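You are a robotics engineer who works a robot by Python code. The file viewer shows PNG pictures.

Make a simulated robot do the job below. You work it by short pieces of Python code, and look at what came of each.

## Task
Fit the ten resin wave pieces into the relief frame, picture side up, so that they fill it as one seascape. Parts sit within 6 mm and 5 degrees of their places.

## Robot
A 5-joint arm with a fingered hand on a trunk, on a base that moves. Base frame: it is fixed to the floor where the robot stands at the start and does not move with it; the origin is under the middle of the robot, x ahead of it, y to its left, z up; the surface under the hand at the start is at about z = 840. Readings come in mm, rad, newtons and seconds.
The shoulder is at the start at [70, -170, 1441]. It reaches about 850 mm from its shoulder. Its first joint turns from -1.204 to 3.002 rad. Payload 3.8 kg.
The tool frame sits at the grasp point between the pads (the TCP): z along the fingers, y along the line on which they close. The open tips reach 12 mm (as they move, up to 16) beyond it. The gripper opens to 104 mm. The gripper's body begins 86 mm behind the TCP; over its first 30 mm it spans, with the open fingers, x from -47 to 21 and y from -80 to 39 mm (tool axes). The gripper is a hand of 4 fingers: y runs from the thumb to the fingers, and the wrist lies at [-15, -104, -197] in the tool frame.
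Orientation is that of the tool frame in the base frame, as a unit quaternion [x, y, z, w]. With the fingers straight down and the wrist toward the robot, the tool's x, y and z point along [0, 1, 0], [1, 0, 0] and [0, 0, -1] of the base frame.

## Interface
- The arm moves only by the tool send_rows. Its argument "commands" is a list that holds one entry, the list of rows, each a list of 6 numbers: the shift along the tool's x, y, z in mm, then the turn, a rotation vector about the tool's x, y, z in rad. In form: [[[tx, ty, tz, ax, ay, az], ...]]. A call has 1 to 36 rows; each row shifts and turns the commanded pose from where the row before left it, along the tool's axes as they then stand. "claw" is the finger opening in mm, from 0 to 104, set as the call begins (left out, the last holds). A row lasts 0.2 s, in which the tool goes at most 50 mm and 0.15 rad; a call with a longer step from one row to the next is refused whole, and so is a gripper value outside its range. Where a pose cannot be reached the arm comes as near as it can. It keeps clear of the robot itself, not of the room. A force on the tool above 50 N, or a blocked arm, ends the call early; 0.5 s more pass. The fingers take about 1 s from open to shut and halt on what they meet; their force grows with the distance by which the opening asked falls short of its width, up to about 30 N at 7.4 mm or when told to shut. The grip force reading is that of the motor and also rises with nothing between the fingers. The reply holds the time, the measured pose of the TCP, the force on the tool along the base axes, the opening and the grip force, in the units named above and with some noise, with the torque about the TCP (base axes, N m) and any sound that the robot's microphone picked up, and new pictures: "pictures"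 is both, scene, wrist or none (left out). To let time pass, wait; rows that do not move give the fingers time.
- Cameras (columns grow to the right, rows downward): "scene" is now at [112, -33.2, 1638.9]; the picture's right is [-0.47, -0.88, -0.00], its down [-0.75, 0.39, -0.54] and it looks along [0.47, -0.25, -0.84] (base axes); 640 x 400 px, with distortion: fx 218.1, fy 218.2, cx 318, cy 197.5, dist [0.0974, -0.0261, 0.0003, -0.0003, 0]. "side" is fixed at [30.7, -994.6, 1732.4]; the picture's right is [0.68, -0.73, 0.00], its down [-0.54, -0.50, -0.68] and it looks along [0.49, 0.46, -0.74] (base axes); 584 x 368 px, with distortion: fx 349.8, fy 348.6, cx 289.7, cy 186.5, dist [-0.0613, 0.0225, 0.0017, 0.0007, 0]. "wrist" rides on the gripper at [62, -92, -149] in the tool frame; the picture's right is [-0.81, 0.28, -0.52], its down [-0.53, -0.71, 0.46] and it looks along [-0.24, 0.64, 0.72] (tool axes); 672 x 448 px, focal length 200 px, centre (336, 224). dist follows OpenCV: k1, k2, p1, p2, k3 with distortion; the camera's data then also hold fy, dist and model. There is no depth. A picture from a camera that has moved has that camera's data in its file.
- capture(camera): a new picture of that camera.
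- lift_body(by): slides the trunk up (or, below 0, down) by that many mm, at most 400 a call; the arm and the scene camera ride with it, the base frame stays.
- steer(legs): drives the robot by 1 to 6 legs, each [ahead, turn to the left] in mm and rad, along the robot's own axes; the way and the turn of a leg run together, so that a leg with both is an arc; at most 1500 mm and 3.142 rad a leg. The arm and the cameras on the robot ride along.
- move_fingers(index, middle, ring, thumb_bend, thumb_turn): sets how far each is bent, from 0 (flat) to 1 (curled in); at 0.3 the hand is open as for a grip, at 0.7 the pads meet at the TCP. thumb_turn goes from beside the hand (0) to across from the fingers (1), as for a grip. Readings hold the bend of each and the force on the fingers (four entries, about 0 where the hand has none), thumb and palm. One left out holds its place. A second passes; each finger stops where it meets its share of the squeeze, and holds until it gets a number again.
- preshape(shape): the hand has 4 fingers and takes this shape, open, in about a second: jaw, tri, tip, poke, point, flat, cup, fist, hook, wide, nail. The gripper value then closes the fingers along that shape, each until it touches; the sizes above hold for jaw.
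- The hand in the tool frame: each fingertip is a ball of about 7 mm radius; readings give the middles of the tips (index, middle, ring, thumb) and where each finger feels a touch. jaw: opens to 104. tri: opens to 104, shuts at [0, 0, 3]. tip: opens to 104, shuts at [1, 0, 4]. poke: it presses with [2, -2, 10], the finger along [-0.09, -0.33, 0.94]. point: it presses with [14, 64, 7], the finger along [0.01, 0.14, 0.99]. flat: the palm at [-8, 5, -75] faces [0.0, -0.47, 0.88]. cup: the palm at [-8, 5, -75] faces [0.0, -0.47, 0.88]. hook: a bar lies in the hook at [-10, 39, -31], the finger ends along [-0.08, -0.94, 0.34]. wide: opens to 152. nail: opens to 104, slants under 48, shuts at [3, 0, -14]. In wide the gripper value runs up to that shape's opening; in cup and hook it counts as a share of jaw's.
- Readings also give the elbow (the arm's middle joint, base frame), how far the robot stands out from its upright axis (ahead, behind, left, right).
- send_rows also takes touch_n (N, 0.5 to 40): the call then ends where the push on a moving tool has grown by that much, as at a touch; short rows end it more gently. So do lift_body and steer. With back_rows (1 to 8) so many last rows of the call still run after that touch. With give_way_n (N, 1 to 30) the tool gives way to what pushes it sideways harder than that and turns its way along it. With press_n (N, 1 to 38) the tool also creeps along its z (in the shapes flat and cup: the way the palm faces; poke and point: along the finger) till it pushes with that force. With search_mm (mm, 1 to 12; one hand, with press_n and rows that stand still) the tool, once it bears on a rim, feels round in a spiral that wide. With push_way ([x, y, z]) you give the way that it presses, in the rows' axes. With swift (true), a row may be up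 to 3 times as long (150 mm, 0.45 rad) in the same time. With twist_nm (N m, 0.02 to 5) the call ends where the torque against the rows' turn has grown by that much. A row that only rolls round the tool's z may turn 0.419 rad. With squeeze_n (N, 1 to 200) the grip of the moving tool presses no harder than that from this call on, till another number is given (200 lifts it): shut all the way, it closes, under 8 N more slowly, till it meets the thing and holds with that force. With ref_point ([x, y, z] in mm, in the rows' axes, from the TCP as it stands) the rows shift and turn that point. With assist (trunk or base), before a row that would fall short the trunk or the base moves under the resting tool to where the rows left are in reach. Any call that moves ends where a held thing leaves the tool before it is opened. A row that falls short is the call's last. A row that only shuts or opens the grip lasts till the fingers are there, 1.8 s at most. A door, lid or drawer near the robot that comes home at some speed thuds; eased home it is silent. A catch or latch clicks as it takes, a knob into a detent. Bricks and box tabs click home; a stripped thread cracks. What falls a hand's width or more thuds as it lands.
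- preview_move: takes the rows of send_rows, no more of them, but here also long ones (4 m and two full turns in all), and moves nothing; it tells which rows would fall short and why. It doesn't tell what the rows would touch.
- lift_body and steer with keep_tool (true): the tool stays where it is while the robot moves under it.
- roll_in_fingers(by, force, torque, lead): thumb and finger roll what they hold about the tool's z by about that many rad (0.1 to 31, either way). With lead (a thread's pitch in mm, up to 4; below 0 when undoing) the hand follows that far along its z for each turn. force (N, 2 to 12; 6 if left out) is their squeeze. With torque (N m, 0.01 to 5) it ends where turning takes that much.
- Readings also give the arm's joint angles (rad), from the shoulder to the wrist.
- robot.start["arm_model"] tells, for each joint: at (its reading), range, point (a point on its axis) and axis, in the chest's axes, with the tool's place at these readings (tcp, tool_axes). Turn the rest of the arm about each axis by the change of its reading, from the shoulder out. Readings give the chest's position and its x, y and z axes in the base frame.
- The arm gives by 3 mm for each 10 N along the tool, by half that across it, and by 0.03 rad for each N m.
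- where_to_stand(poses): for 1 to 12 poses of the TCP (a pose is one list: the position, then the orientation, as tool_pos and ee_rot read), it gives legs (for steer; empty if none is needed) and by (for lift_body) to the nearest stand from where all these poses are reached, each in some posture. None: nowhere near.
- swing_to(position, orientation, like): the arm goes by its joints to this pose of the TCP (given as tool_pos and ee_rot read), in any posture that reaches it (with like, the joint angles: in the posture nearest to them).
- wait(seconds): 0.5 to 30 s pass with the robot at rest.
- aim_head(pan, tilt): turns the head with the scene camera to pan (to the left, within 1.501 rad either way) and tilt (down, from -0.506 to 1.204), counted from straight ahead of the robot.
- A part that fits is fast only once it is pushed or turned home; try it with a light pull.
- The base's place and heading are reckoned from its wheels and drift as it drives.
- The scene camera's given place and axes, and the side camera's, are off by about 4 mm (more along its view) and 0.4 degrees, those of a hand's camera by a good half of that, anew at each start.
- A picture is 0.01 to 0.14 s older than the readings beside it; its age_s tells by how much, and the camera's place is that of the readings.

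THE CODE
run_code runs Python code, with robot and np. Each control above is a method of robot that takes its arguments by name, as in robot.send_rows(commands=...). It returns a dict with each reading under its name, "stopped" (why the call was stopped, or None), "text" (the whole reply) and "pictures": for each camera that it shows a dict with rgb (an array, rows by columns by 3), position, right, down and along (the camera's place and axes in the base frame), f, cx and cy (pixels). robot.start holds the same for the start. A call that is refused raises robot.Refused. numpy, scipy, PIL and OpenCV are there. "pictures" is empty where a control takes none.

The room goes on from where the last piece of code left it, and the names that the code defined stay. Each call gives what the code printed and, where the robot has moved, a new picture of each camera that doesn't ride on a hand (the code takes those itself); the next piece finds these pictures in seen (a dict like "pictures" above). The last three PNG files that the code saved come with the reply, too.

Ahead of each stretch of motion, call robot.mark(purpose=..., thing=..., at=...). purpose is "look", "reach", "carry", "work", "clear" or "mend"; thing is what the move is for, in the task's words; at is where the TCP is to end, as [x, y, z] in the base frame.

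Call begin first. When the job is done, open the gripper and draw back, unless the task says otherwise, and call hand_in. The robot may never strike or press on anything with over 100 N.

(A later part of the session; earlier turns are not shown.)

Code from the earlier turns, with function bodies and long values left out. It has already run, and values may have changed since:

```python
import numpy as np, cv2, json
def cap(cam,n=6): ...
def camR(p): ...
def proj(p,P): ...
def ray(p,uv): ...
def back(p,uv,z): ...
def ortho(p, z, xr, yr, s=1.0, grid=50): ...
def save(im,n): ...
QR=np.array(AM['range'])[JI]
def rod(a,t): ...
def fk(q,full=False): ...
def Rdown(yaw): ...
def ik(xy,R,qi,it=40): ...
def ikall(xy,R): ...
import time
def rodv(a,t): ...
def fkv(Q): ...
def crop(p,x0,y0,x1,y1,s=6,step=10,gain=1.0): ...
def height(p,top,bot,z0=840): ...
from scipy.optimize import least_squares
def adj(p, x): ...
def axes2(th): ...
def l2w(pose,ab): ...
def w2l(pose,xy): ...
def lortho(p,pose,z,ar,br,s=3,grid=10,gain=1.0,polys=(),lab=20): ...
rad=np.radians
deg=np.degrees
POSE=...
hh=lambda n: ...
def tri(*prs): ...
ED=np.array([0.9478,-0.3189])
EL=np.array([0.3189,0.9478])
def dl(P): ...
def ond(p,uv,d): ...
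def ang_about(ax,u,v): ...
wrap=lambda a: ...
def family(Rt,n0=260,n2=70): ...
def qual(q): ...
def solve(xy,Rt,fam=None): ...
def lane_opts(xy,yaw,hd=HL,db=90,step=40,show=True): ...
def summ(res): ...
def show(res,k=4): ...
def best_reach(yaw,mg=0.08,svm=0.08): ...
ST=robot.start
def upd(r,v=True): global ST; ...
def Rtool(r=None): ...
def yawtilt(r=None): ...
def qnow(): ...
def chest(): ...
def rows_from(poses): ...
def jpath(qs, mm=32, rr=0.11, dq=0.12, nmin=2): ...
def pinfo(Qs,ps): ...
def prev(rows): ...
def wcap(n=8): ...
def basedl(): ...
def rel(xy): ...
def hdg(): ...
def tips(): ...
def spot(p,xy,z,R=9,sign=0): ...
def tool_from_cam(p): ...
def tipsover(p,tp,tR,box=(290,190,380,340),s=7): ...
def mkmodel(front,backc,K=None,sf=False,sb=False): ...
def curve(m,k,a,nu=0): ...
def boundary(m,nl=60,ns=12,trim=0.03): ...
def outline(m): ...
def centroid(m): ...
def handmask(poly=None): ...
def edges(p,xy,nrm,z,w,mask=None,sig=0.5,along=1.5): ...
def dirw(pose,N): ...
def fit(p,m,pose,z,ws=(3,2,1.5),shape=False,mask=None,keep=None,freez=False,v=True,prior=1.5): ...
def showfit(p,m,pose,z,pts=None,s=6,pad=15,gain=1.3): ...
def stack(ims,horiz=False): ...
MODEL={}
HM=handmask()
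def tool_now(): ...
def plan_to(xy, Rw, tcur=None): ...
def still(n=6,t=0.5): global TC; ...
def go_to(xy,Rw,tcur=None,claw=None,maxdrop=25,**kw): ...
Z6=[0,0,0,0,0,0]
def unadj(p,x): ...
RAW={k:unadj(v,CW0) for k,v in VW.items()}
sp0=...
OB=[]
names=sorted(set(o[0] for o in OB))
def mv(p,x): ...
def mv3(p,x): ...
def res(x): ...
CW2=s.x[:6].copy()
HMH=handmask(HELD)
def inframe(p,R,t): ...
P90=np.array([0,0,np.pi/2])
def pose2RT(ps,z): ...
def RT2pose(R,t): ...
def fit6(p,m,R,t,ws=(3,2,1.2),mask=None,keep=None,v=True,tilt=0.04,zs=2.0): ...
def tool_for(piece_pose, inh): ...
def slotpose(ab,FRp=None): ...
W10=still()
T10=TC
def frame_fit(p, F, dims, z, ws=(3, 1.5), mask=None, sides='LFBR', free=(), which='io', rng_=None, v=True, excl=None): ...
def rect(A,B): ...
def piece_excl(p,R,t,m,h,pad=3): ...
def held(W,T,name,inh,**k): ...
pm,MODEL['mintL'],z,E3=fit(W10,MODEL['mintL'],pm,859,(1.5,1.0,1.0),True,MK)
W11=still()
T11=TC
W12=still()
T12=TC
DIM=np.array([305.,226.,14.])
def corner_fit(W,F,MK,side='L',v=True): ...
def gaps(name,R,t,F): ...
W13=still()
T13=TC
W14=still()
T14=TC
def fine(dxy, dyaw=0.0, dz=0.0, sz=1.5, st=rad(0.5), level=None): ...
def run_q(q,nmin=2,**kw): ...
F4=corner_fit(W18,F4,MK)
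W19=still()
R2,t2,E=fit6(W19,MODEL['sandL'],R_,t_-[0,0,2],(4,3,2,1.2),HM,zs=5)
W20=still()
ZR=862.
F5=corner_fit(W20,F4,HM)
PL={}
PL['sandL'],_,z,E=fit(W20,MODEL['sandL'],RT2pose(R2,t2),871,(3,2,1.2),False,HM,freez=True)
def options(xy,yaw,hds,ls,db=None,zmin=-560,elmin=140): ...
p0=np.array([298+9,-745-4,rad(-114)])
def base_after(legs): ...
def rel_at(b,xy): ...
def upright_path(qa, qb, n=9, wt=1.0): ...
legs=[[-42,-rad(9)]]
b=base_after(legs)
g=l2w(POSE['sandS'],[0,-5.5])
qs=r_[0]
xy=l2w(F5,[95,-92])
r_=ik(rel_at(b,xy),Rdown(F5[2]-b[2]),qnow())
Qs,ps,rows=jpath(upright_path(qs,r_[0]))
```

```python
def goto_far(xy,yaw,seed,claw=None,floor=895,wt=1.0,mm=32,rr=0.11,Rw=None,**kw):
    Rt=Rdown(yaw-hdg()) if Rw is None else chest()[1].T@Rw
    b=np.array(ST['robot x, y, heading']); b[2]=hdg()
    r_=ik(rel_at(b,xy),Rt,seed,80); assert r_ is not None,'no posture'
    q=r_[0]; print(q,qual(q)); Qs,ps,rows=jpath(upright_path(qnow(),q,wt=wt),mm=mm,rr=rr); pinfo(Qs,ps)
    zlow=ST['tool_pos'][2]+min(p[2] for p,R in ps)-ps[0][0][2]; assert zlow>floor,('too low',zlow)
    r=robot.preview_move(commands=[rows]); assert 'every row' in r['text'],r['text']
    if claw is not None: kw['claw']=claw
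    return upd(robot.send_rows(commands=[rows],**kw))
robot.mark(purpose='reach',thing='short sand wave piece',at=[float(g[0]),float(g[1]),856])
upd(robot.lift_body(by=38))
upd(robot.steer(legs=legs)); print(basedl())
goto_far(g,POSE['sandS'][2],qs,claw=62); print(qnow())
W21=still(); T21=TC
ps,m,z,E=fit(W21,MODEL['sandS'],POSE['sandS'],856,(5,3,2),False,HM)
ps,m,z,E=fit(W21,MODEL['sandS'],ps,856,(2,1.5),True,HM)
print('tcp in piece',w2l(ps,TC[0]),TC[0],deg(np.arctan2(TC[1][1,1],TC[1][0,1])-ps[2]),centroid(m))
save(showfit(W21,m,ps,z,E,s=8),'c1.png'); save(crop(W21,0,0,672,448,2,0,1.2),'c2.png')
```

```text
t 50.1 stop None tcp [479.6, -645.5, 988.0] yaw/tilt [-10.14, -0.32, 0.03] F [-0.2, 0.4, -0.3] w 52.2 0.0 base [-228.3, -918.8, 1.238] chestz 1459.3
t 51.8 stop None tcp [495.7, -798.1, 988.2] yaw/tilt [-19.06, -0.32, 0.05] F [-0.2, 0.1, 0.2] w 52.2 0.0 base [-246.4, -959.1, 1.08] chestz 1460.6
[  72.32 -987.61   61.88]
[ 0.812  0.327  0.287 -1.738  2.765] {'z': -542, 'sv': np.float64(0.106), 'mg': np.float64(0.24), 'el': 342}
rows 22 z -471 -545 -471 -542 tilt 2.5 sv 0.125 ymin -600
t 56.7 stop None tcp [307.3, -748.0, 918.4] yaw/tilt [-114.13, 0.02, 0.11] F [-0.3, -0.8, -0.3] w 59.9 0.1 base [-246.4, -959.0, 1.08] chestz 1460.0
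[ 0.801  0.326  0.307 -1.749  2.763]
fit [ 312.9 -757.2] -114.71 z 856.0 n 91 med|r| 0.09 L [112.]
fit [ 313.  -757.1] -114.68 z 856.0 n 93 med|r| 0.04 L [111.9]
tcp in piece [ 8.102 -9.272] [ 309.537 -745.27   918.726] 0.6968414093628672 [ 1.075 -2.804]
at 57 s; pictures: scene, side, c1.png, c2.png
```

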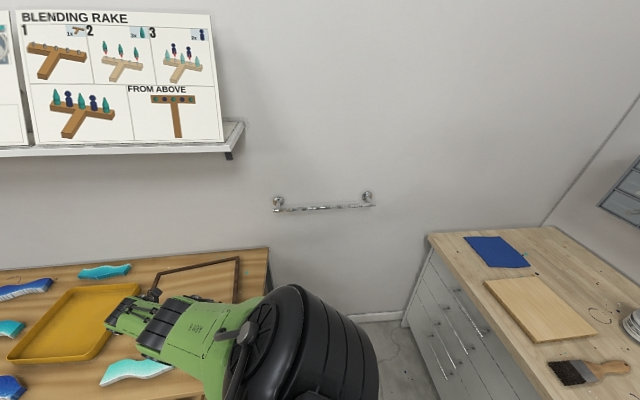

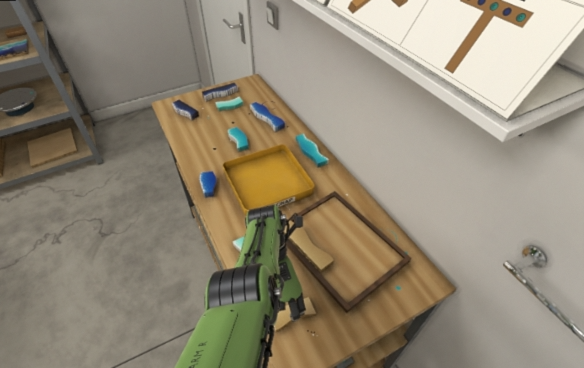

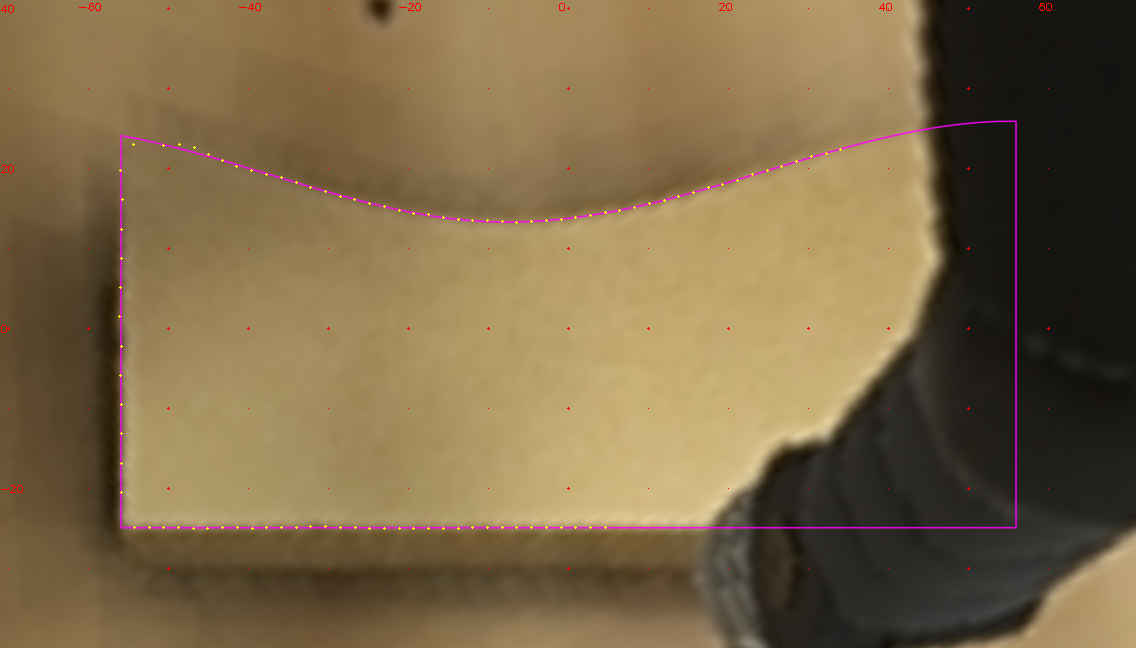

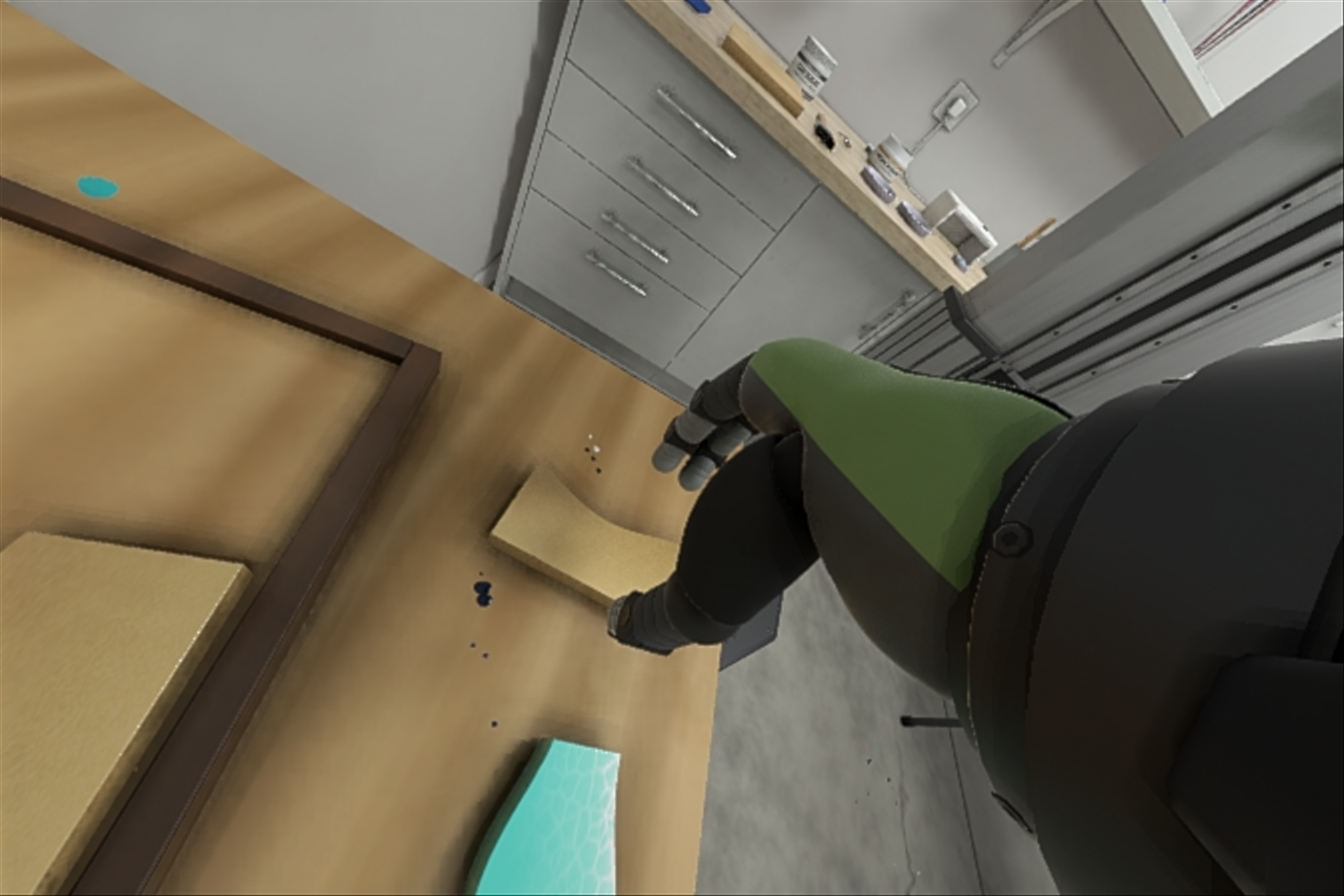

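```python
MODEL['sandS']=m; POSE['sandS']=ps
def tyaw(T): return np.arctan2(T[1][1,1],T[1][0,1])
def tilt_of(T):  # rotation (world x,y) that would bring the tool upright
    z=T[1][:,2]; return np.cross(z,[0,0,-1.])[:2]
def centre(T,xy,yaw,sz=6,**kw):
    q=fine(np.array(xy)-T[0][:2],wrap(yaw-tyaw(T)),0,sz=sz,st=rad(0.3),level=0.7*tilt_of(T)); return run_q(q,**kw)
def zmeas(): return (TC[0][2]+ST['tool_pos'][2])/2
centre(T21,l2w(ps,[0.5,-5.5]),ps[2])
W22=still(); z0=zmeas()
ps,_,z,E=fit(W22,m,ps,856,(3,2),False,HM); print('tcp in piece',w2l(ps,TC[0]),deg(tyaw(TC)-ps[2]),z0)
upd(robot.lift_body(by=float(855.6-z0)))
W23=still(); T23=TC
ps,_,z,E=fit(W23,m,ps,856,(3,2),False,HM,freez=True); print('tcp in piece',w2l(ps,TC[0]),deg(tyaw(TC)-ps[2]),zmeas())
save(crop(W23,150,150,450,400,3.5,0,1.4),'c1.png')
```

```text
fine dz -0.8 tilt [0.   0.01] xy err [ 0. -0.]
t 57.9 stop None tcp [313.8, -753.7, 918.6] yaw/tilt [-115.18, -0.11, 0.02] F [-0.1, -0.5, 0.6] w 59.9 0.1 base [-246.4, -959.0, 1.08] chestz 1460.0
fit [ 312.7 -758.7] -114.76 z 856.0 n 85 med|r| 0.05 L [111.9]
tcp in piece [ 0.76  -5.771] -0.30166011741122506 918.4346806368258
t 59.7 stop None tcp [313.2, -752.1, 856.2] yaw/tilt [-115.18, -0.02, -0.11] F [0.3, -0.8, 0.8] w 59.9 0.1 base [-246.4, -959.0, 1.08] chestz 1397.9
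fit [ 313.2 -758.6] -114.68 z 857.3 n 55 med|r| 0.06 L [111.9]
tcp in piece [ 0.854 -5.796] -0.4052514637208527 855.4105954544291
at 60 s; pictures: scene, side, c1.png
```

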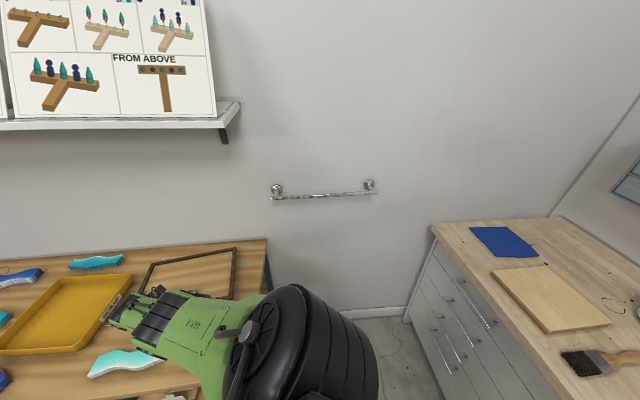

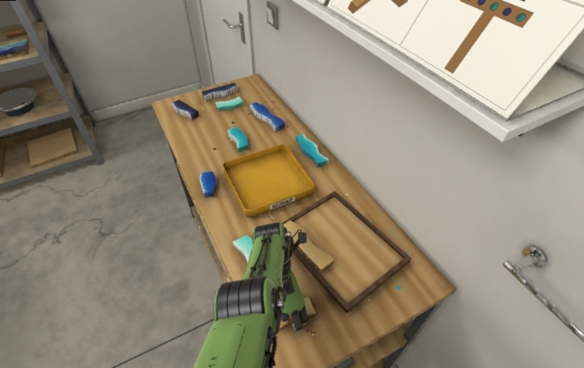

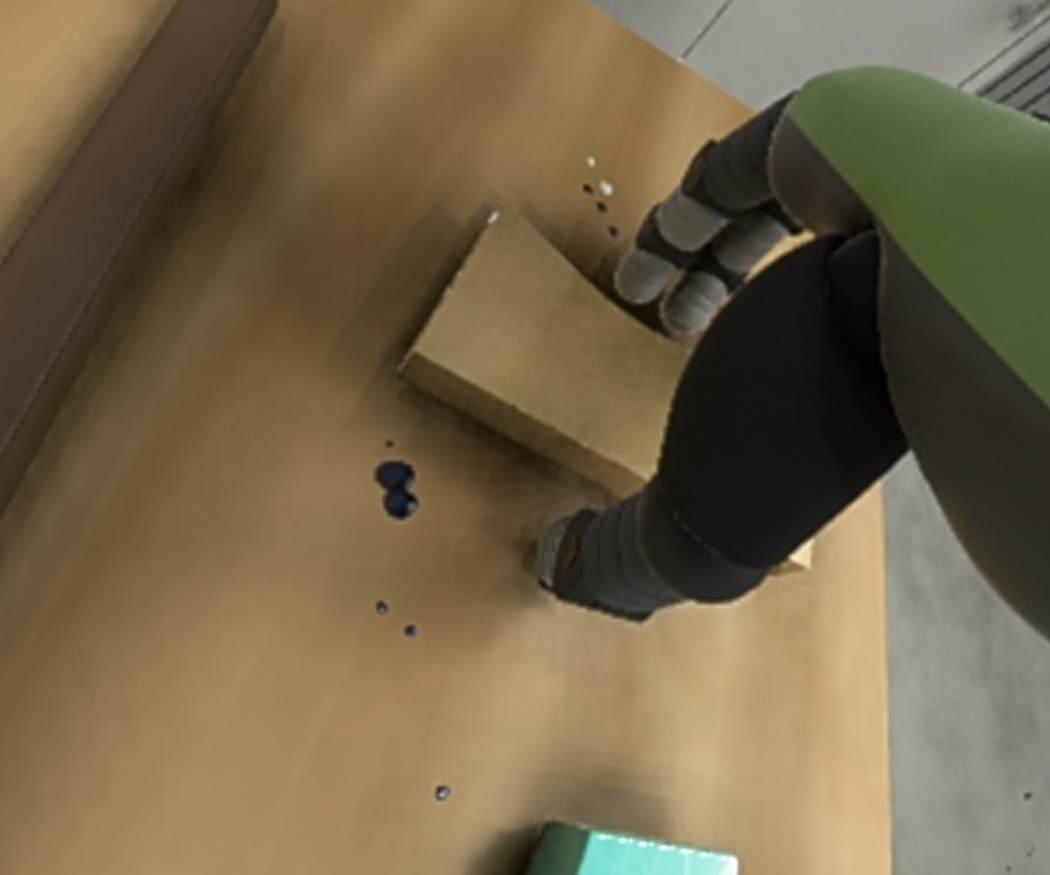

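```python
upd(robot.send_rows(commands=[[Z6]],claw=0,squeeze_n=16)); tips()
W24=still(); T24=TC
ps,_,z,E=fit(W24,m,ps,857.3,(3,2),False,HMH,freez=True); R_,t_=pose2RT(ps,z); INH=(T24[1].T@R_,T24[1].T@(t_-T24[0])); print(INH[1])
robot.mark(purpose='carry',thing='short sand wave piece',at=[455,-790,876])
upd(robot.lift_body(by=60))
W25=still(); T25=TC; INH,R_,t_,E=held(W25,T25,'sandS',INH); print(INH[1])
F6=np.r_[F5[:2]+[1,-5],F5[2]]
F6=frame_fit(W25,F6,DIM,ZR,(6,3,1.5),HMH,'FR',rng_=lambda P,t:np.isin(t,['Ro','Fi','Fo']))[0]
save(stack([showfit(inframe(W24,*pose2RT(ps,z)),m,P90,0,s=7),showfit(inframe(W25,R_,t_),m,P90,0,E,s=7)]),'c1.png')
save(stack([lortho(W25,F6,zz,(0,175),(-135,-40),6,gain=1.5,polys=[rect(DIM[0]/2,DIM[1]/2)]) for zz in (ZR,870.5)]),'c2.png')
```

```text
t 61.7 stop None tcp [313.1, -752.0, 855.7] yaw/tilt [-115.18, -0.02, -0.11] F [0.2, 0.4, -0.3] w 34.8 15.6 base [-246.4, -959.0, 1.08] chestz 1397.9
tips [[8.8, 22.4, 3.9], [-7.5, 23.5, 4.5], [-25.1, -6.8, -55.9], [0.0, -28.5, 2.9]] bend [0.58, 0.58, 0.95, 0.55, 1.0] ff [1.9, 2.9, 0.1, 0.1, 5.0, 0.1]
fit [ 314.5 -755.6] -116.22 z 857.9 n 50 med|r| 0.09 L [111.9]
[ 0.811  2.327 -3.17 ]
t 63.5 stop None tcp [313.1, -752.7, 913.3] yaw/tilt [-115.18, -0.09, 0.14] F [0.2, 0.9, -0.8] w 32.7 15.4 base [-246.4, -959.0, 1.08] chestz 1457.9
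fit6 [ 312.7 -753.7  919.2] th 244.54 tilt a,b [-1.44 -1.38] n 50 med 0.1
[ 0.19   1.984 -2.72 ]
frame [ 562.1 -713.1] -9.17 [305. 226.  14.] {np.str_('Fi'): (22, -1.17), np.str_('Fo'): (37, 0.07), np.str_('Ro'): (38, 0.0)}
at 64 s; pictures: scene, side, c1.png, c2.png
```

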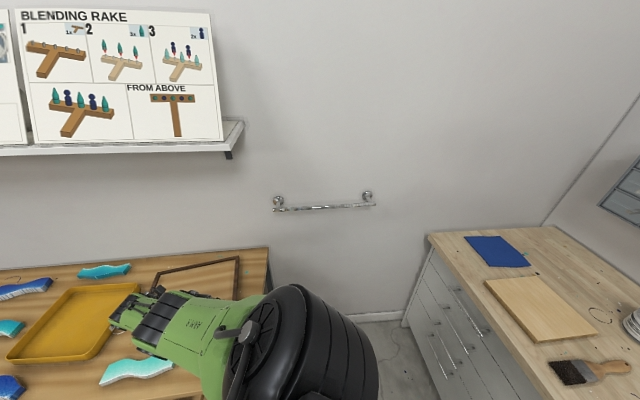

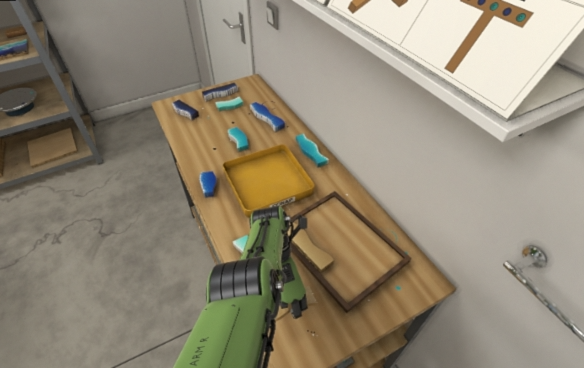

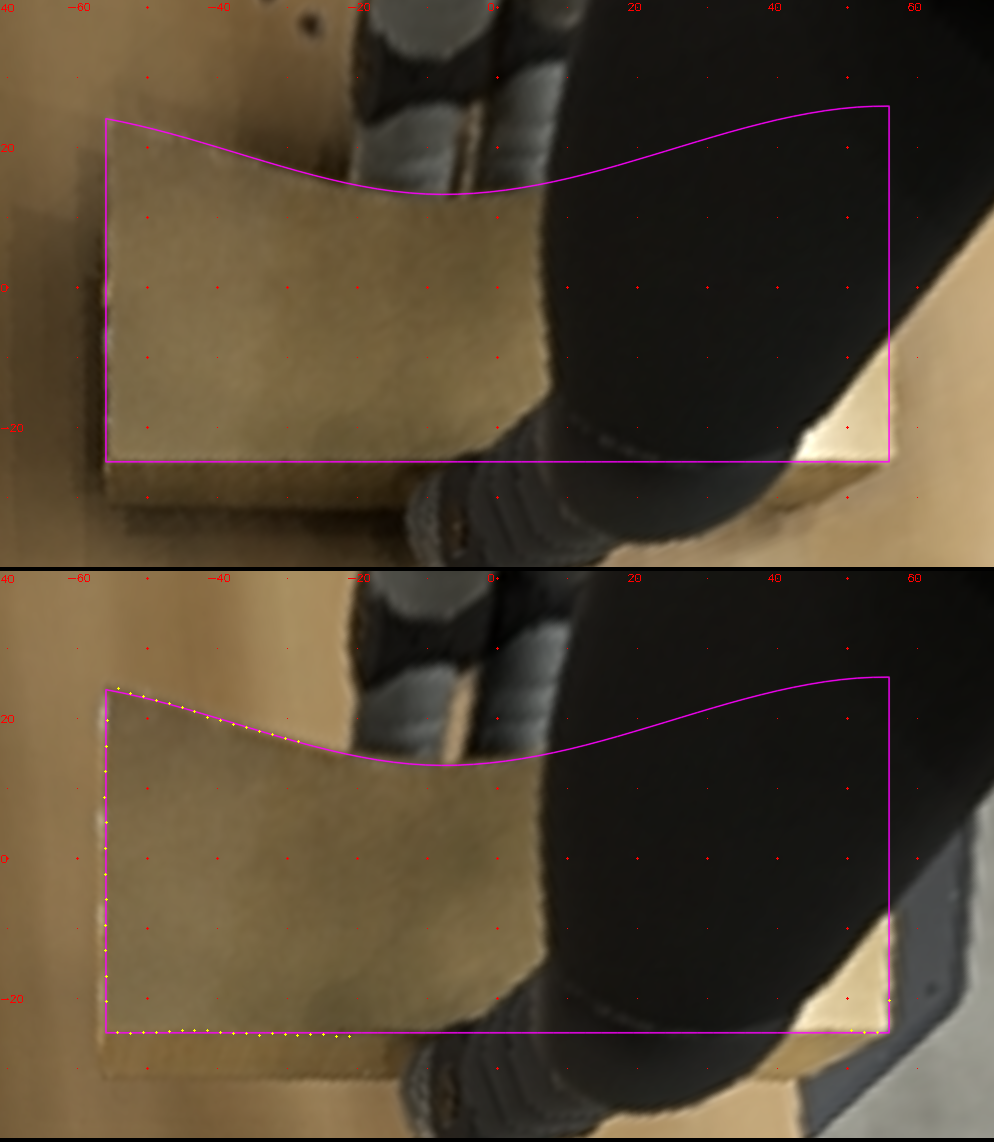

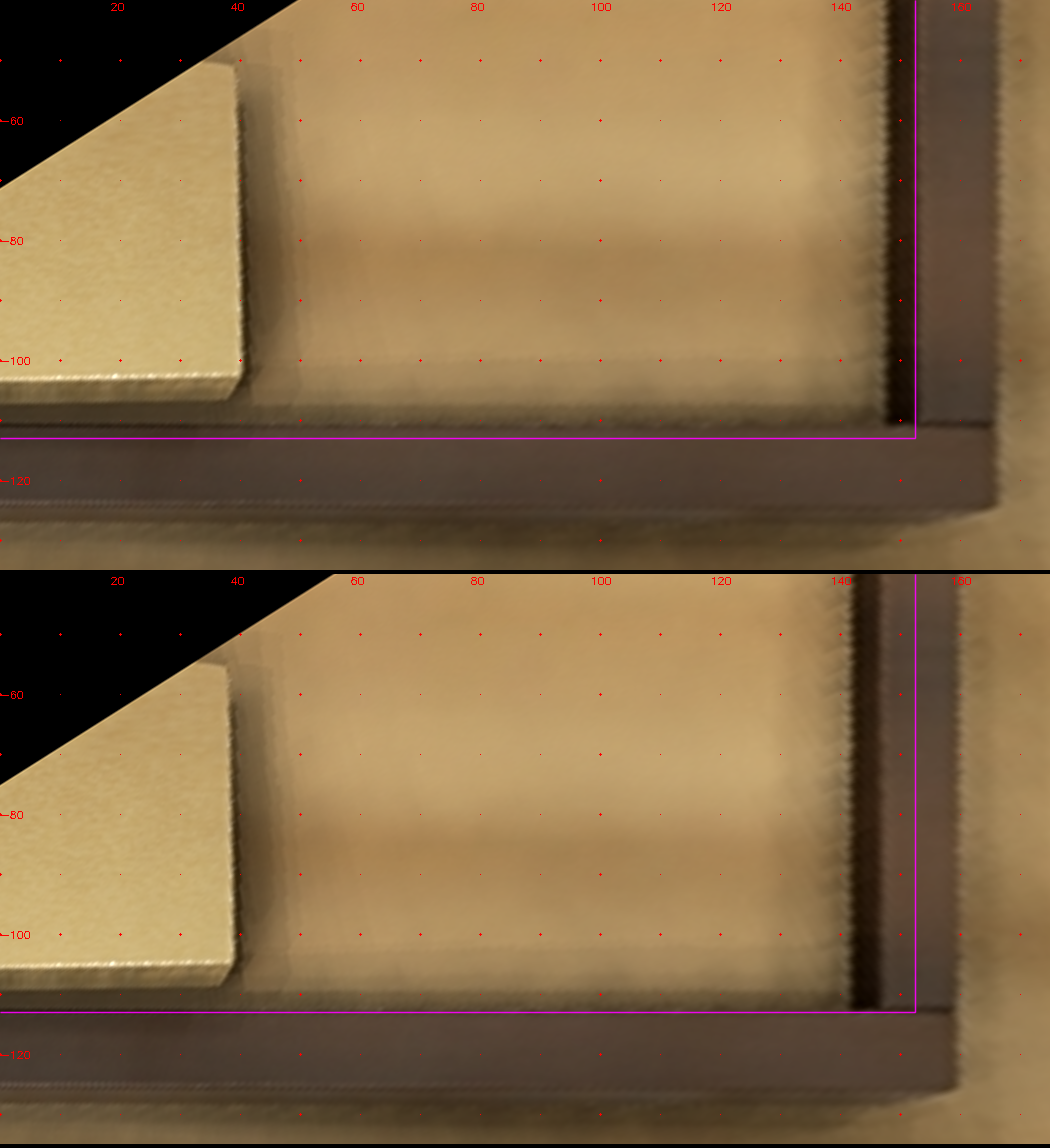

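```python
ims=[ortho(W,840,(270,420),(-850,-660),3.2,0) for W in (adj(RAW[0],CW2),W10,W20,W21,W23,W25)]
for im,n in zip(ims,'0 10 20 21 23 25'.split()):
    cv2.putText(im,n,(5,20),0,0.6,(255,255,255),2)
    for x in range(280,420,20):
        cv2.putText(im,str(x),(0,int((420-x)*3.2)+4),0,0.35,(255,0,0),1)
        for y in range(-840,-660,20): cv2.circle(im,(int((-660-y)*3.2),int((420-x)*3.2)),1,(255,0,0),-1)
    for y in range(-840,-660,20): cv2.putText(im,str(y),(int((-660-y)*3.2)-14,475),0,0.35,(255,0,0),1)
save(stack([stack(ims[:3],True),stack(ims[3:],True)]),'c1.png')
save(stack([crop(W23,255,200,340,300,8,10,1.8),crop(W25,255,200,340,300,8,10,1.8)],True),'c2.png')
```

```text
at 64 s; pictures: c1.png, c2.png
```

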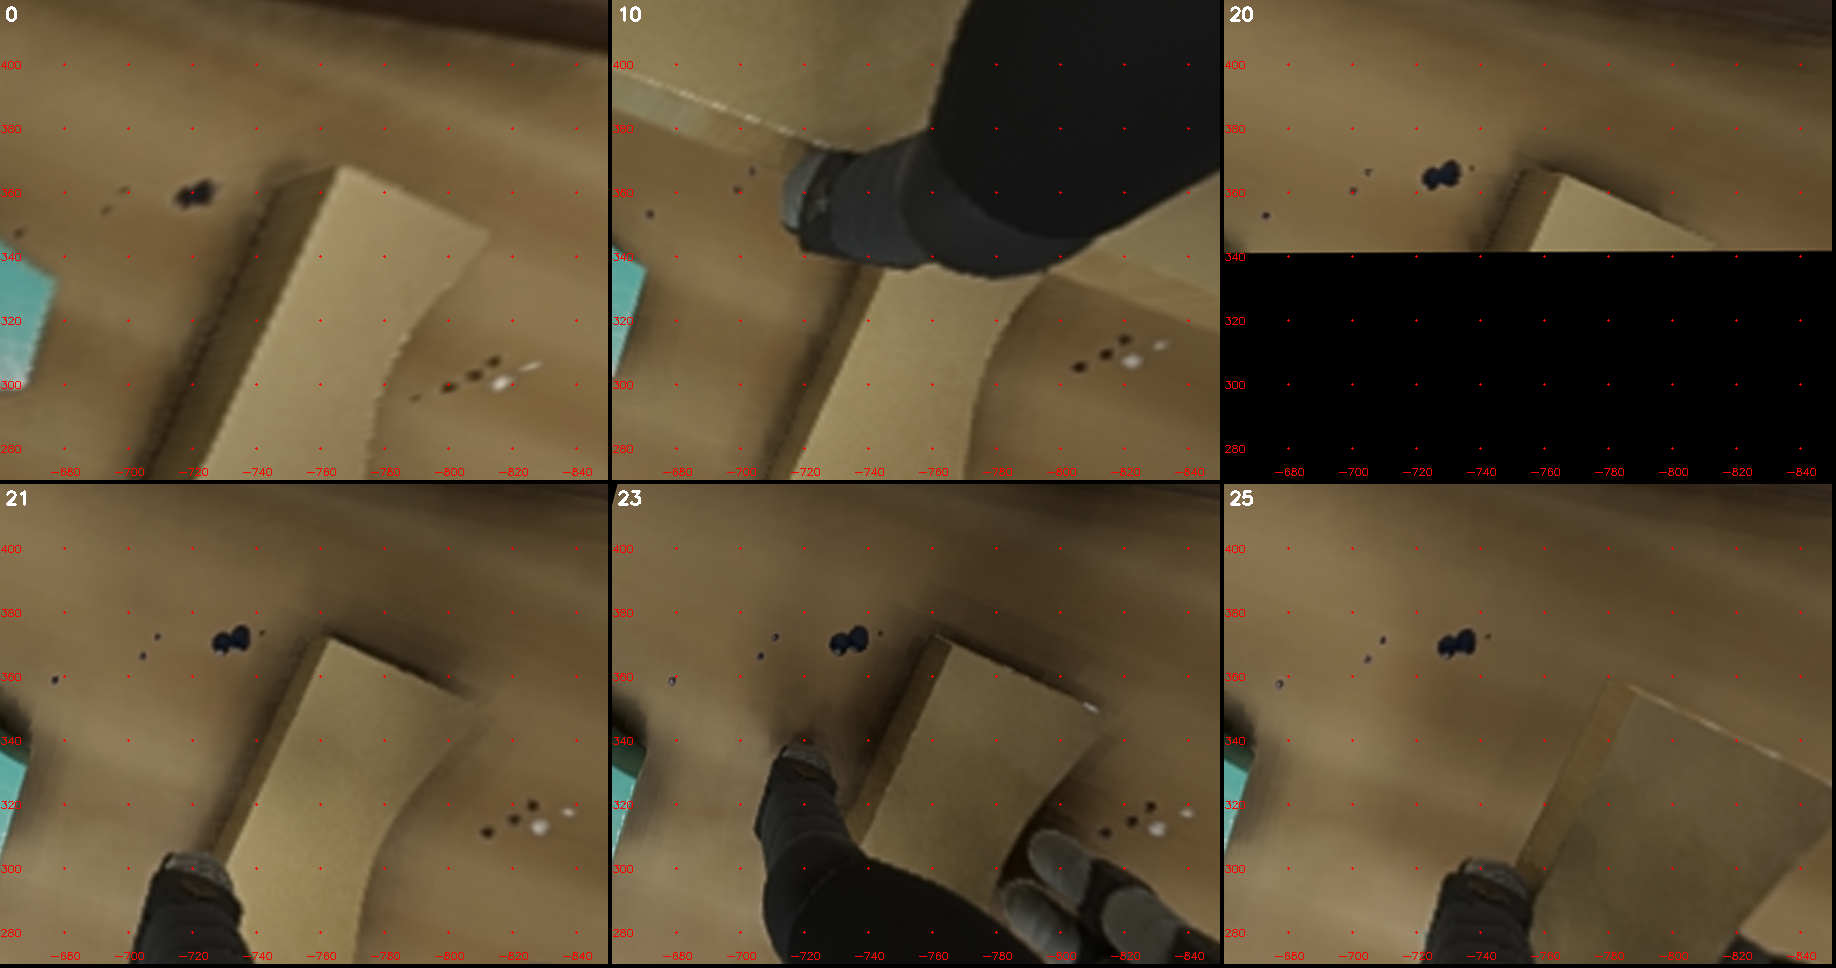

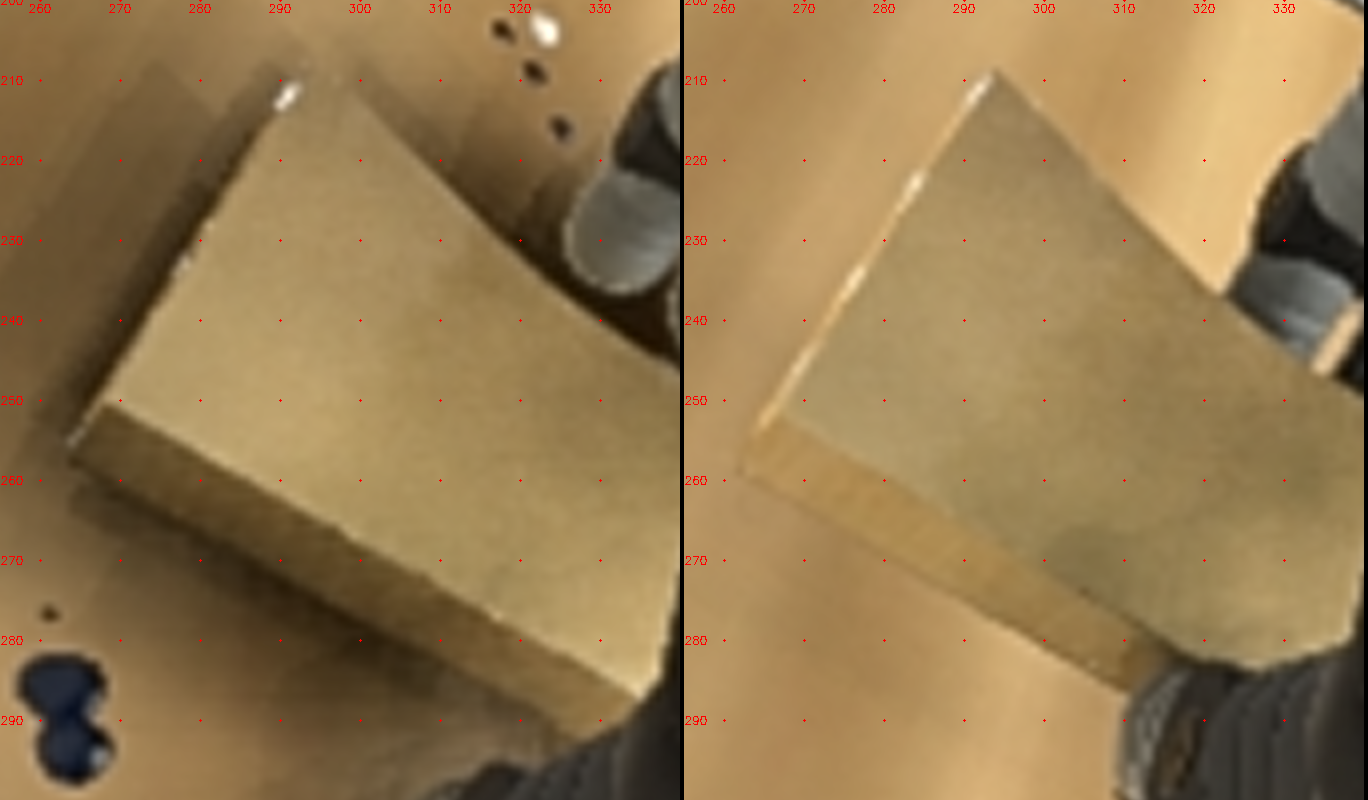

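```python
V={0:adj(RAW[0],CW2),10:W10,11:W11,12:W12,13:W13,14:W14,19:W19,20:W20,21:W21,22:W22,23:W23,24:W24,25:W25}
for k in (5,6,7,8,9): V[k]=adj(RAW[k],CW2)
grp=lambda v:0 if v==0 else 1 if v==5 else 2 if v<10 else 3 if v<21 else 4
off={0:(-12,11.5),3:(-6,4.5),4:(0,0)}
spR={'D':((371.5,-732),10),'s1':((372.7,-709),3.5),'s2':((366.5,-704.5),3.5),'s3':((359,-677),4),'c1':((311.3,-812),4.5),'cw':((313,-828.5),4.5),'cw2':((317.5,-837.5),4.5),'T':(back(W21,(49,93.5),840)[0,:2],12)}
vis={0:'D s1 s2 s3 c1 cw',10:'s1 s2 s3 c1 cw cw2',11:'D s1 s2 s3',12:'D s1',20:'D s1 s2 s3',21:'D s1 s2 s3 c1 cw cw2 T',22:'D s1 s2 s3 c1 cw cw2 T',23:'D s1 s2 s3 c1 cw cw2 T',24:'D s1 s2 s3 c1 cw cw2 T',25:'D s1 s2 s3 T'}
OBS=[o for o in OB]
SPXY={k:np.array(v)+[2.5,-0.5] for k,v in sp0.items() if k in names}
for v,ks in vis.items():
    for k in ks.split():
        x0=np.array(spR[k][0])+off[grp(v)]; u=proj(V[v],np.r_[x0,840.])
        if not(6<u[0]<666 and 6<u[1]<442): continue
        uv,c,dm=spot(V[v],x0,840.3,spR[k][1])
        if dm>25 and np.linalg.norm(c-x0)<3.5: OBS.append((k,v,uv)); SPXY[k]=np.array(spR[k][0])+off[3]
print(len(OBS),[(k,v) for k,v,_ in OBS[len(OB):]])
EO=[]  # (object, view, uv, P, N)
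def addpiece(obj,name,v,pose,z,mask,ws=(5,3,1.5)):
    m=MODEL[name]; ps,_,z,E=fit(V[v],m,pose,z,ws,False,mask,v=False); P,N=boundary(m); E,ok,g=edges(V[v],l2w(ps,P),dirw(ps,N),z,1.2,mask)
    EO.append((obj,v,proj(V[v],np.c_[E,np.full(len(E),z)])[ok],P[ok],N[ok])); print(obj,v,ps[:2].round(1),round(deg(ps[2]),1),ok.sum()); return ps
HM0=handmask([(672,165),(535,200),(445,178),(400,164),(372,173),(343,192),(330,215),(340,236),(340,262),(333,283),(300,305),(288,340),(296,358),(335,343),(372,318),(411,286),(425,318),(472,352),(486,402),(516,448),(672,448)])
MK10=np.maximum(HMH,piece_excl(W10,T10[1]@np.diag([-1,1,-1.]),T10[0]+T10[1]@[4.5,0.5,-3],MODEL['sandL'],16,5))
pS=POSE['sandS']
OP={}
addpiece('sandS','sandS',0,np.r_[pS[:2]+[-12,12],pS[2]],856,HM0)
OP['sandS']=addpiece('sandS','sandS',10,np.r_[pS[:2]+[-6,6],pS[2]],856,MK10)
for v in (21,22,23): addpiece('sandS','sandS',v,pS,856,HM)
for v in (5,6,7): OP['sandL']=addpiece('sandL','sandL',v,POSE['sandL'],856,HM)
POSE['mintL']=pm
addpiece('mintL','mintL',0,np.r_[pm[:2]+[-6,6],pm[2]],859,HM0)
for v in (20,21,22,10): OP['mintL']=addpiece('mintL','mintL',v,np.r_[pm[:2]+(np.array([6,-5]) if v>20 else 0),pm[2]],859,MK10 if v==10 else HM)
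for v in (21,25,19,20): OP['sandF']=addpiece('sandF','sandL',v,np.r_[PL['sandL'][:2]+(np.array([4,-4]) if v>20 else 0),PL['sandL'][2]],871,HM)
```

```text
93 [('D', 0), ('s1', 0), ('s2', 0), ('s3', 0), ('c1', 0), ('cw', 0), ('s1', 10), ('s2', 10), ('s3', 10), ('c1', 10), ('cw', 10), ('cw2', 10), ('D', 11), ('s1', 11), ('s2', 11), ('D', 12), ('s1', 12), ('D', 20), ('s1', 20), ('s2', 20), ('s3', 20), ('D', 21), ('s1', 21), ('s2', 21), ('s3', 21), ('c1', 21), ('cw', 21), ('cw2', 21), ('T', 21), ('D', 22), ('s1', 22), ('s2', 22), ('s3', 22), ('c1', 22), ('cw', 22), ('cw2', 22), ('T', 22), ('D', 23), ('s1', 23), ('s2', 23), ('s3', 23), ('c1', 23), ('cw', 23), ('cw2', 23), ('D', 24), ('s1', 24), ('s2', 24), ('s3', 24), ('c1', 24), ('cw', 24), ('cw2', 24), ('D', 25), ('s1', 25), ('s2', 25), ('s3', 25), ('T', 25)]
sandS 0 [ 301.5 -746.9] -114.7 127
sandS 10 [ 306.5 -751.2] -114.4 90
sandS 21 [ 313.  -757.1] -114.7 93
sandS 22 [ 312.7 -758.7] -114.8 85
sandS 23 [ 312.9 -759.1] -115.0 56
sandL 5 [608.4  21.9] -19.6 123
sandL 6 [608.6  21.6] -19.4 86
sandL 7 [607.3  22. ] -19.5 75
mintL 0 [ 338.8 -566. ] -16.3 95
mintL 20 [ 342.5 -572.1] -16.1 55
mintL 21 [ 348.7 -575.3] -16.1 38
mintL 22 [ 348.3 -576.8] -16.2 35
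mintL 10 [ 343.7 -570.8] -16.2 138
sandF 21 [ 488.3 -644.2] -8.1 36
sandF 25 [ 487.7 -644.8] -8.1 34
sandF 19 [ 481.4 -639.6] -8.0 80
sandF 20 [ 482. -640.] -8.1 90
at 64 s; pictures: none, as the robot has not moved
```

```python
import scipy.sparse as sp_
vlist=sorted(V); sn=sorted(SPXY); objs=['sandS','sandL','mintL','sandF']
TT={10:T10,11:T11,12:T12,13:T13,14:T14,25:T25}
MSK={0:HM0,10:MK10}
for v in (11,12,13,14): MSK[v]=np.maximum(HMH,piece_excl(V[v],TT[v][1]@np.diag([-1,1,-1.]),TT[v][0]+TT[v][1]@[4.5,0.5,-3],MODEL['sandL'],16,7))
for v in (19,20): MSK[v]=np.maximum(HM,piece_excl(V[v],*pose2RT(PL['sandL'],871),MODEL['sandL'],9,3))
for v in (21,22,23,24,25): MSK[v]=np.maximum(HM,piece_excl(V[v],*pose2RT(np.r_[488,-644.5,PL['sandL'][2]],871),MODEL['sandL'],9,2))
X=dict(he=np.zeros(6),nu=np.zeros((len(vlist),6)),g=np.zeros((5,3)),sp=np.array([SPXY[k] for k in sn],float),op=np.array([OP[o] for o in objs],float),
       oz=np.array([856,859,871.]),sc=np.ones(3),fp=np.r_[l2w(F5,[-152.5,-113]),F5[2]],fd=np.array([303,225,13.7,863,855.5,843.]))
X['g'][0]=[6,-6,0]; X['g'][4]=[-6,4.5,0]
def mvg(p,x,c):
    R=rod([0,0,1],x[2]); q=dict(p); q['position']=R@(p['position']-c)+c+[x[0],x[1],0]
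    for k in('right','down','along'): q[k]=R@p[k]
    return q
def cams(X): return {v:mvg(mv3(adj(V[v],X['he']),X['nu'][i]),X['g'][grp(v)],np.array([400,-700,0.]) if grp(v) in (0,3,4) else np.array([600,0,0.])) for i,v in enumerate(vlist)}
def fline(t,fd,u):
    L,D,w,zr,zf,zb=fd; o=np.ones_like(u)
    return {'Lo':(np.c_[-w*o,u*D],(-1,0),zr),'Ro':(np.c_[(L+w)*o,u*D],(1,0),zr),'Fi':(np.c_[u*L,0*o],(0,1),zr),'Fo':(np.c_[u*L,-w*o],(0,-1),zr),'Fb':(np.c_[u*L,-w*o],(0,-1),zb),
            'Bo':(np.c_[u*L,(D+w)*o],(0,1),zr),'Rt':(np.c_[L*o,u*D],(1,0),zr),'Rb':(np.c_[L*o,u*D],(1,0),zf),'Bt':(np.c_[u*L,D*o],(0,1),zr),'Bb':(np.c_[u*L,D*o],(0,1),zf)}[t]
FT={0:'Fi Fb',10:'Lo Fi Fb Bo Bt Bb',11:'Lo Fi Fb Ro Rt Rb Bo',12:'Lo Fi Fb Ro Rt Rb Bo',13:'Lo Fb Ro Rt Rb Bo',14:'Lo Fi Fb Ro Rt Rb',19:'Lo Fi Fb Ro Rt Rb',20:'Lo Fi Fb Ro Rt Rb Bo',21:'Fi Ro Rt Rb',22:'Fi Ro Rt Rb',23:'Fi Ro Rt Rb',25:'Fi Ro Rt Rb'}
def extract(X,w):
    cs=cams(X); FO=[]; u=np.linspace(0.02,0.98,50)
    for v,ts in FT.items():
        for t in ts.split():
            P,n,z=fline(t,X['fd'],u); N=np.tile(n,(50,1)).astype(float); E,ok,g=edges(cs[v],l2w(X['fp'],P),dirw(X['fp'],N),z,w,MSK[v],sig=0.6)
            if t=='Fi' and v in(12,13,14,19,20,21,22,23,25): ok&=P[:,0]>200
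            if ok.sum()>3: FO.append((t,v,proj(cs[v],np.c_[E,np.full(50,z)])[ok],u[ok]))
    return FO
keys=list(X); sizes=[X[k].size for k in keys]
def unp(x):
    o={};i=0
    for k,n in zip(keys,sizes): o[k]=x[i:i+n].reshape(X[k].shape); i+=n
    return o
def bres(x,FO,det=False):
    Y=unp(x); cs=cams(Y); r=[]; D_={}
    for k,v,uv in OBS: r.append((proj(cs[v],np.r_[Y['sp'][sn.index(k)],840.3])-uv)/0.2)
    for o,v,uv,P,N in EO:
        j={'sandS':0,'sandL':1,'mintL':2,'sandF':1}[o]; z=Y['oz'][{'sandS':0,'sandL':0,'mintL':1,'sandF':2}[o]]
        e=np.sum((w2l(Y['op'][objs.index(o)],back(cs[v],uv,z))-P*Y['sc'][j])*N,1); r.append(e/0.8); D_[o,v]=np.round(np.sqrt(np.mean(e**2)),2)
    for t,v,uv,u in FO:
        P,n,z=fline(t,Y['fd'],u); e=(w2l(Y['fp'],back(cs[v],uv,z))-P)@np.array(n); r.append(e/(2.5 if t[0]=='B' else 1.0)); D_[t,v]=np.round(np.median(e),2)
    r+=[(Y['he']+CW2)/[2,2,3,.004,.004,.004],(Y['nu']/[.6,.6,.6,.0015,.0015,.0015]).ravel(),Y['g'][3]/1e-4,Y['g'][2]/1e-4,Y['g'][1]/[1,1,.003],(Y['g'][0]-[6,-6,0])/[10,10,.02],(Y['g'][4]-[-3,2,0])/[4,4,.01]]
    return D_ if det else np.concatenate(r)
t0=time.time()
for w in (2.5,1.2):
    FO=extract(X,w); x0=np.concatenate([X[k].ravel() for k in keys])
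    s=least_squares(bres,x0,args=(FO,),loss='soft_l1',x_scale='jac',max_nfev=6); X=unp(s.x)
    SD=unp(np.sqrt(np.diag(np.linalg.pinv(s.jac.T@s.jac))))
    for k in ('he','oz','sc','fd','g'): print(k,X[k].round(4).tolist(),'+-',SD[k].round(3).tolist() if k!='g' else '')
    print(time.time()-t0)
print({k:float(v) for k,v in bres(s.x,FO,True).items()})
```

```text
he [-0.0163, 0.0167, -0.0573, -0.0, -0.0001, 0.0004] +- [1.585, 1.6, 1.477, 0.003, 0.002, 0.003]
oz [856.4208, 859.502, 870.9748] +- [0.42, 0.435, 0.769]
sc [1.0017, 1.0004, 0.9998] +- [0.005, 0.004, 0.004]
fd [302.518, 224.7706, 13.7218, 862.6853, 855.1706, 842.046] +- [1.344, 1.225, 0.18, 0.674, 0.691, 0.745]
g [[5.8506, -5.7018, 0.003], [-0.2117, 0.1024, 0.0002], [0.0, 0.0, -0.0], [0.0, -0.0, -0.0], [-5.9572, 4.7187, -0.0014]] +- 
9.484020233154297
he [-0.0163, 0.0167, -0.0573, -0.0, -0.0001, 0.0004] +- [1.584, 1.6, 1.473, 0.003, 0.002, 0.003]
oz [856.4208, 859.502, 870.9748] +- [0.42, 0.431, 0.766]
sc [1.0017, 1.0004, 0.9998] +- [0.005, 0.004, 0.004]
fd [302.518, 224.7706, 13.7218, 862.6853, 855.1706, 842.046] +- [1.351, 1.211, 0.18, 0.678, 0.696, 0.783]
g [[5.8506, -5.7018, 0.003], [-0.2117, 0.1024, 0.0002], [0.0, 0.0, -0.0], [0.0, -0.0, -0.0], [-5.9572, 4.7187, -0.0014]] +- 
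14.455175161361694
{('sandS', 0): 0.63, ('sandS', 10): 0.38, ('sandS', 21): 0.35, ('sandS', 22): 0.65, ('sandS', 23): 1.18, ('sandL', 5): 0.15, ('sandL', 6): 0.21, ('sandL', 7): 0.21, ('mintL', 0): 0.26, ('mintL', 20): 0.83, ('mintL', 21): 0.5, ('mintL', 22): 0.41, ('mintL', 10): 0.09, ('sandF', 21): 0.42, ('sandF', 25): 0.28, ('sandF', 19): 0.41, ('sandF', 20): 0.18, ('Fb', 0): 0.91, ('Lo', 10): 0.11, ('Fi', 10): -0.7, ('Fb', 10): -0.85, ('Bo', 10): -0.85, ('Bt', 10): -1.02, ('Bb', 10): 0.13, ('Lo', 11): -0.39, ('Fi', 11): -0.7, ('Fb', 11): 0.48, ('Bo', 11): -0.77, ('Lo', 12): -0.36, ('Fi', 12): -0.2, ('Fb', 12): 0.6, ('Ro', 12): -0.7, ('Rt', 12): -0.54, ('Rb', 12): -0.62, ('Bo', 12): 1.0, ('Lo', 13): 0.31, ('Fb', 13): 0.42, ('Bo', 13): 0.13, ('Lo', 14): -0.26, ('Fi', 14): -1.05, ('Fb', 14): 0.3, ('Rt', 14): -0.01, ('Rb', 14): 0.15, ('Lo', 19): -0.05, ('Fi', 19): 0.93, ('Fb', 19): 0.68, ('Lo', 20): -0.18, ('Fi', 20): -0.28, ('Fb', 20): 0.51, ('Ro', 20): -0.23, ('Bo', 20): -0.86, ('Fi', 21): 0.91, ('Rb', 21): -1.14, ('Fi', 22): -0.58, ('Ro', 22): -0.48, ('Rt', 22): -0.68, ('Rb', 22): -0.3, ('Fi', 23): 0.51, ('Ro', 23): -0.56, ('Rt', 23): -0.54, ('Rb', 23): -0.23, ('Fi', 25): 0.85, ('Ro', 25): -0.14, ('Rt', 25): -0.23, ('Rb', 25): -0.01}
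at 64 s; pictures: none, as the robot has not moved
```

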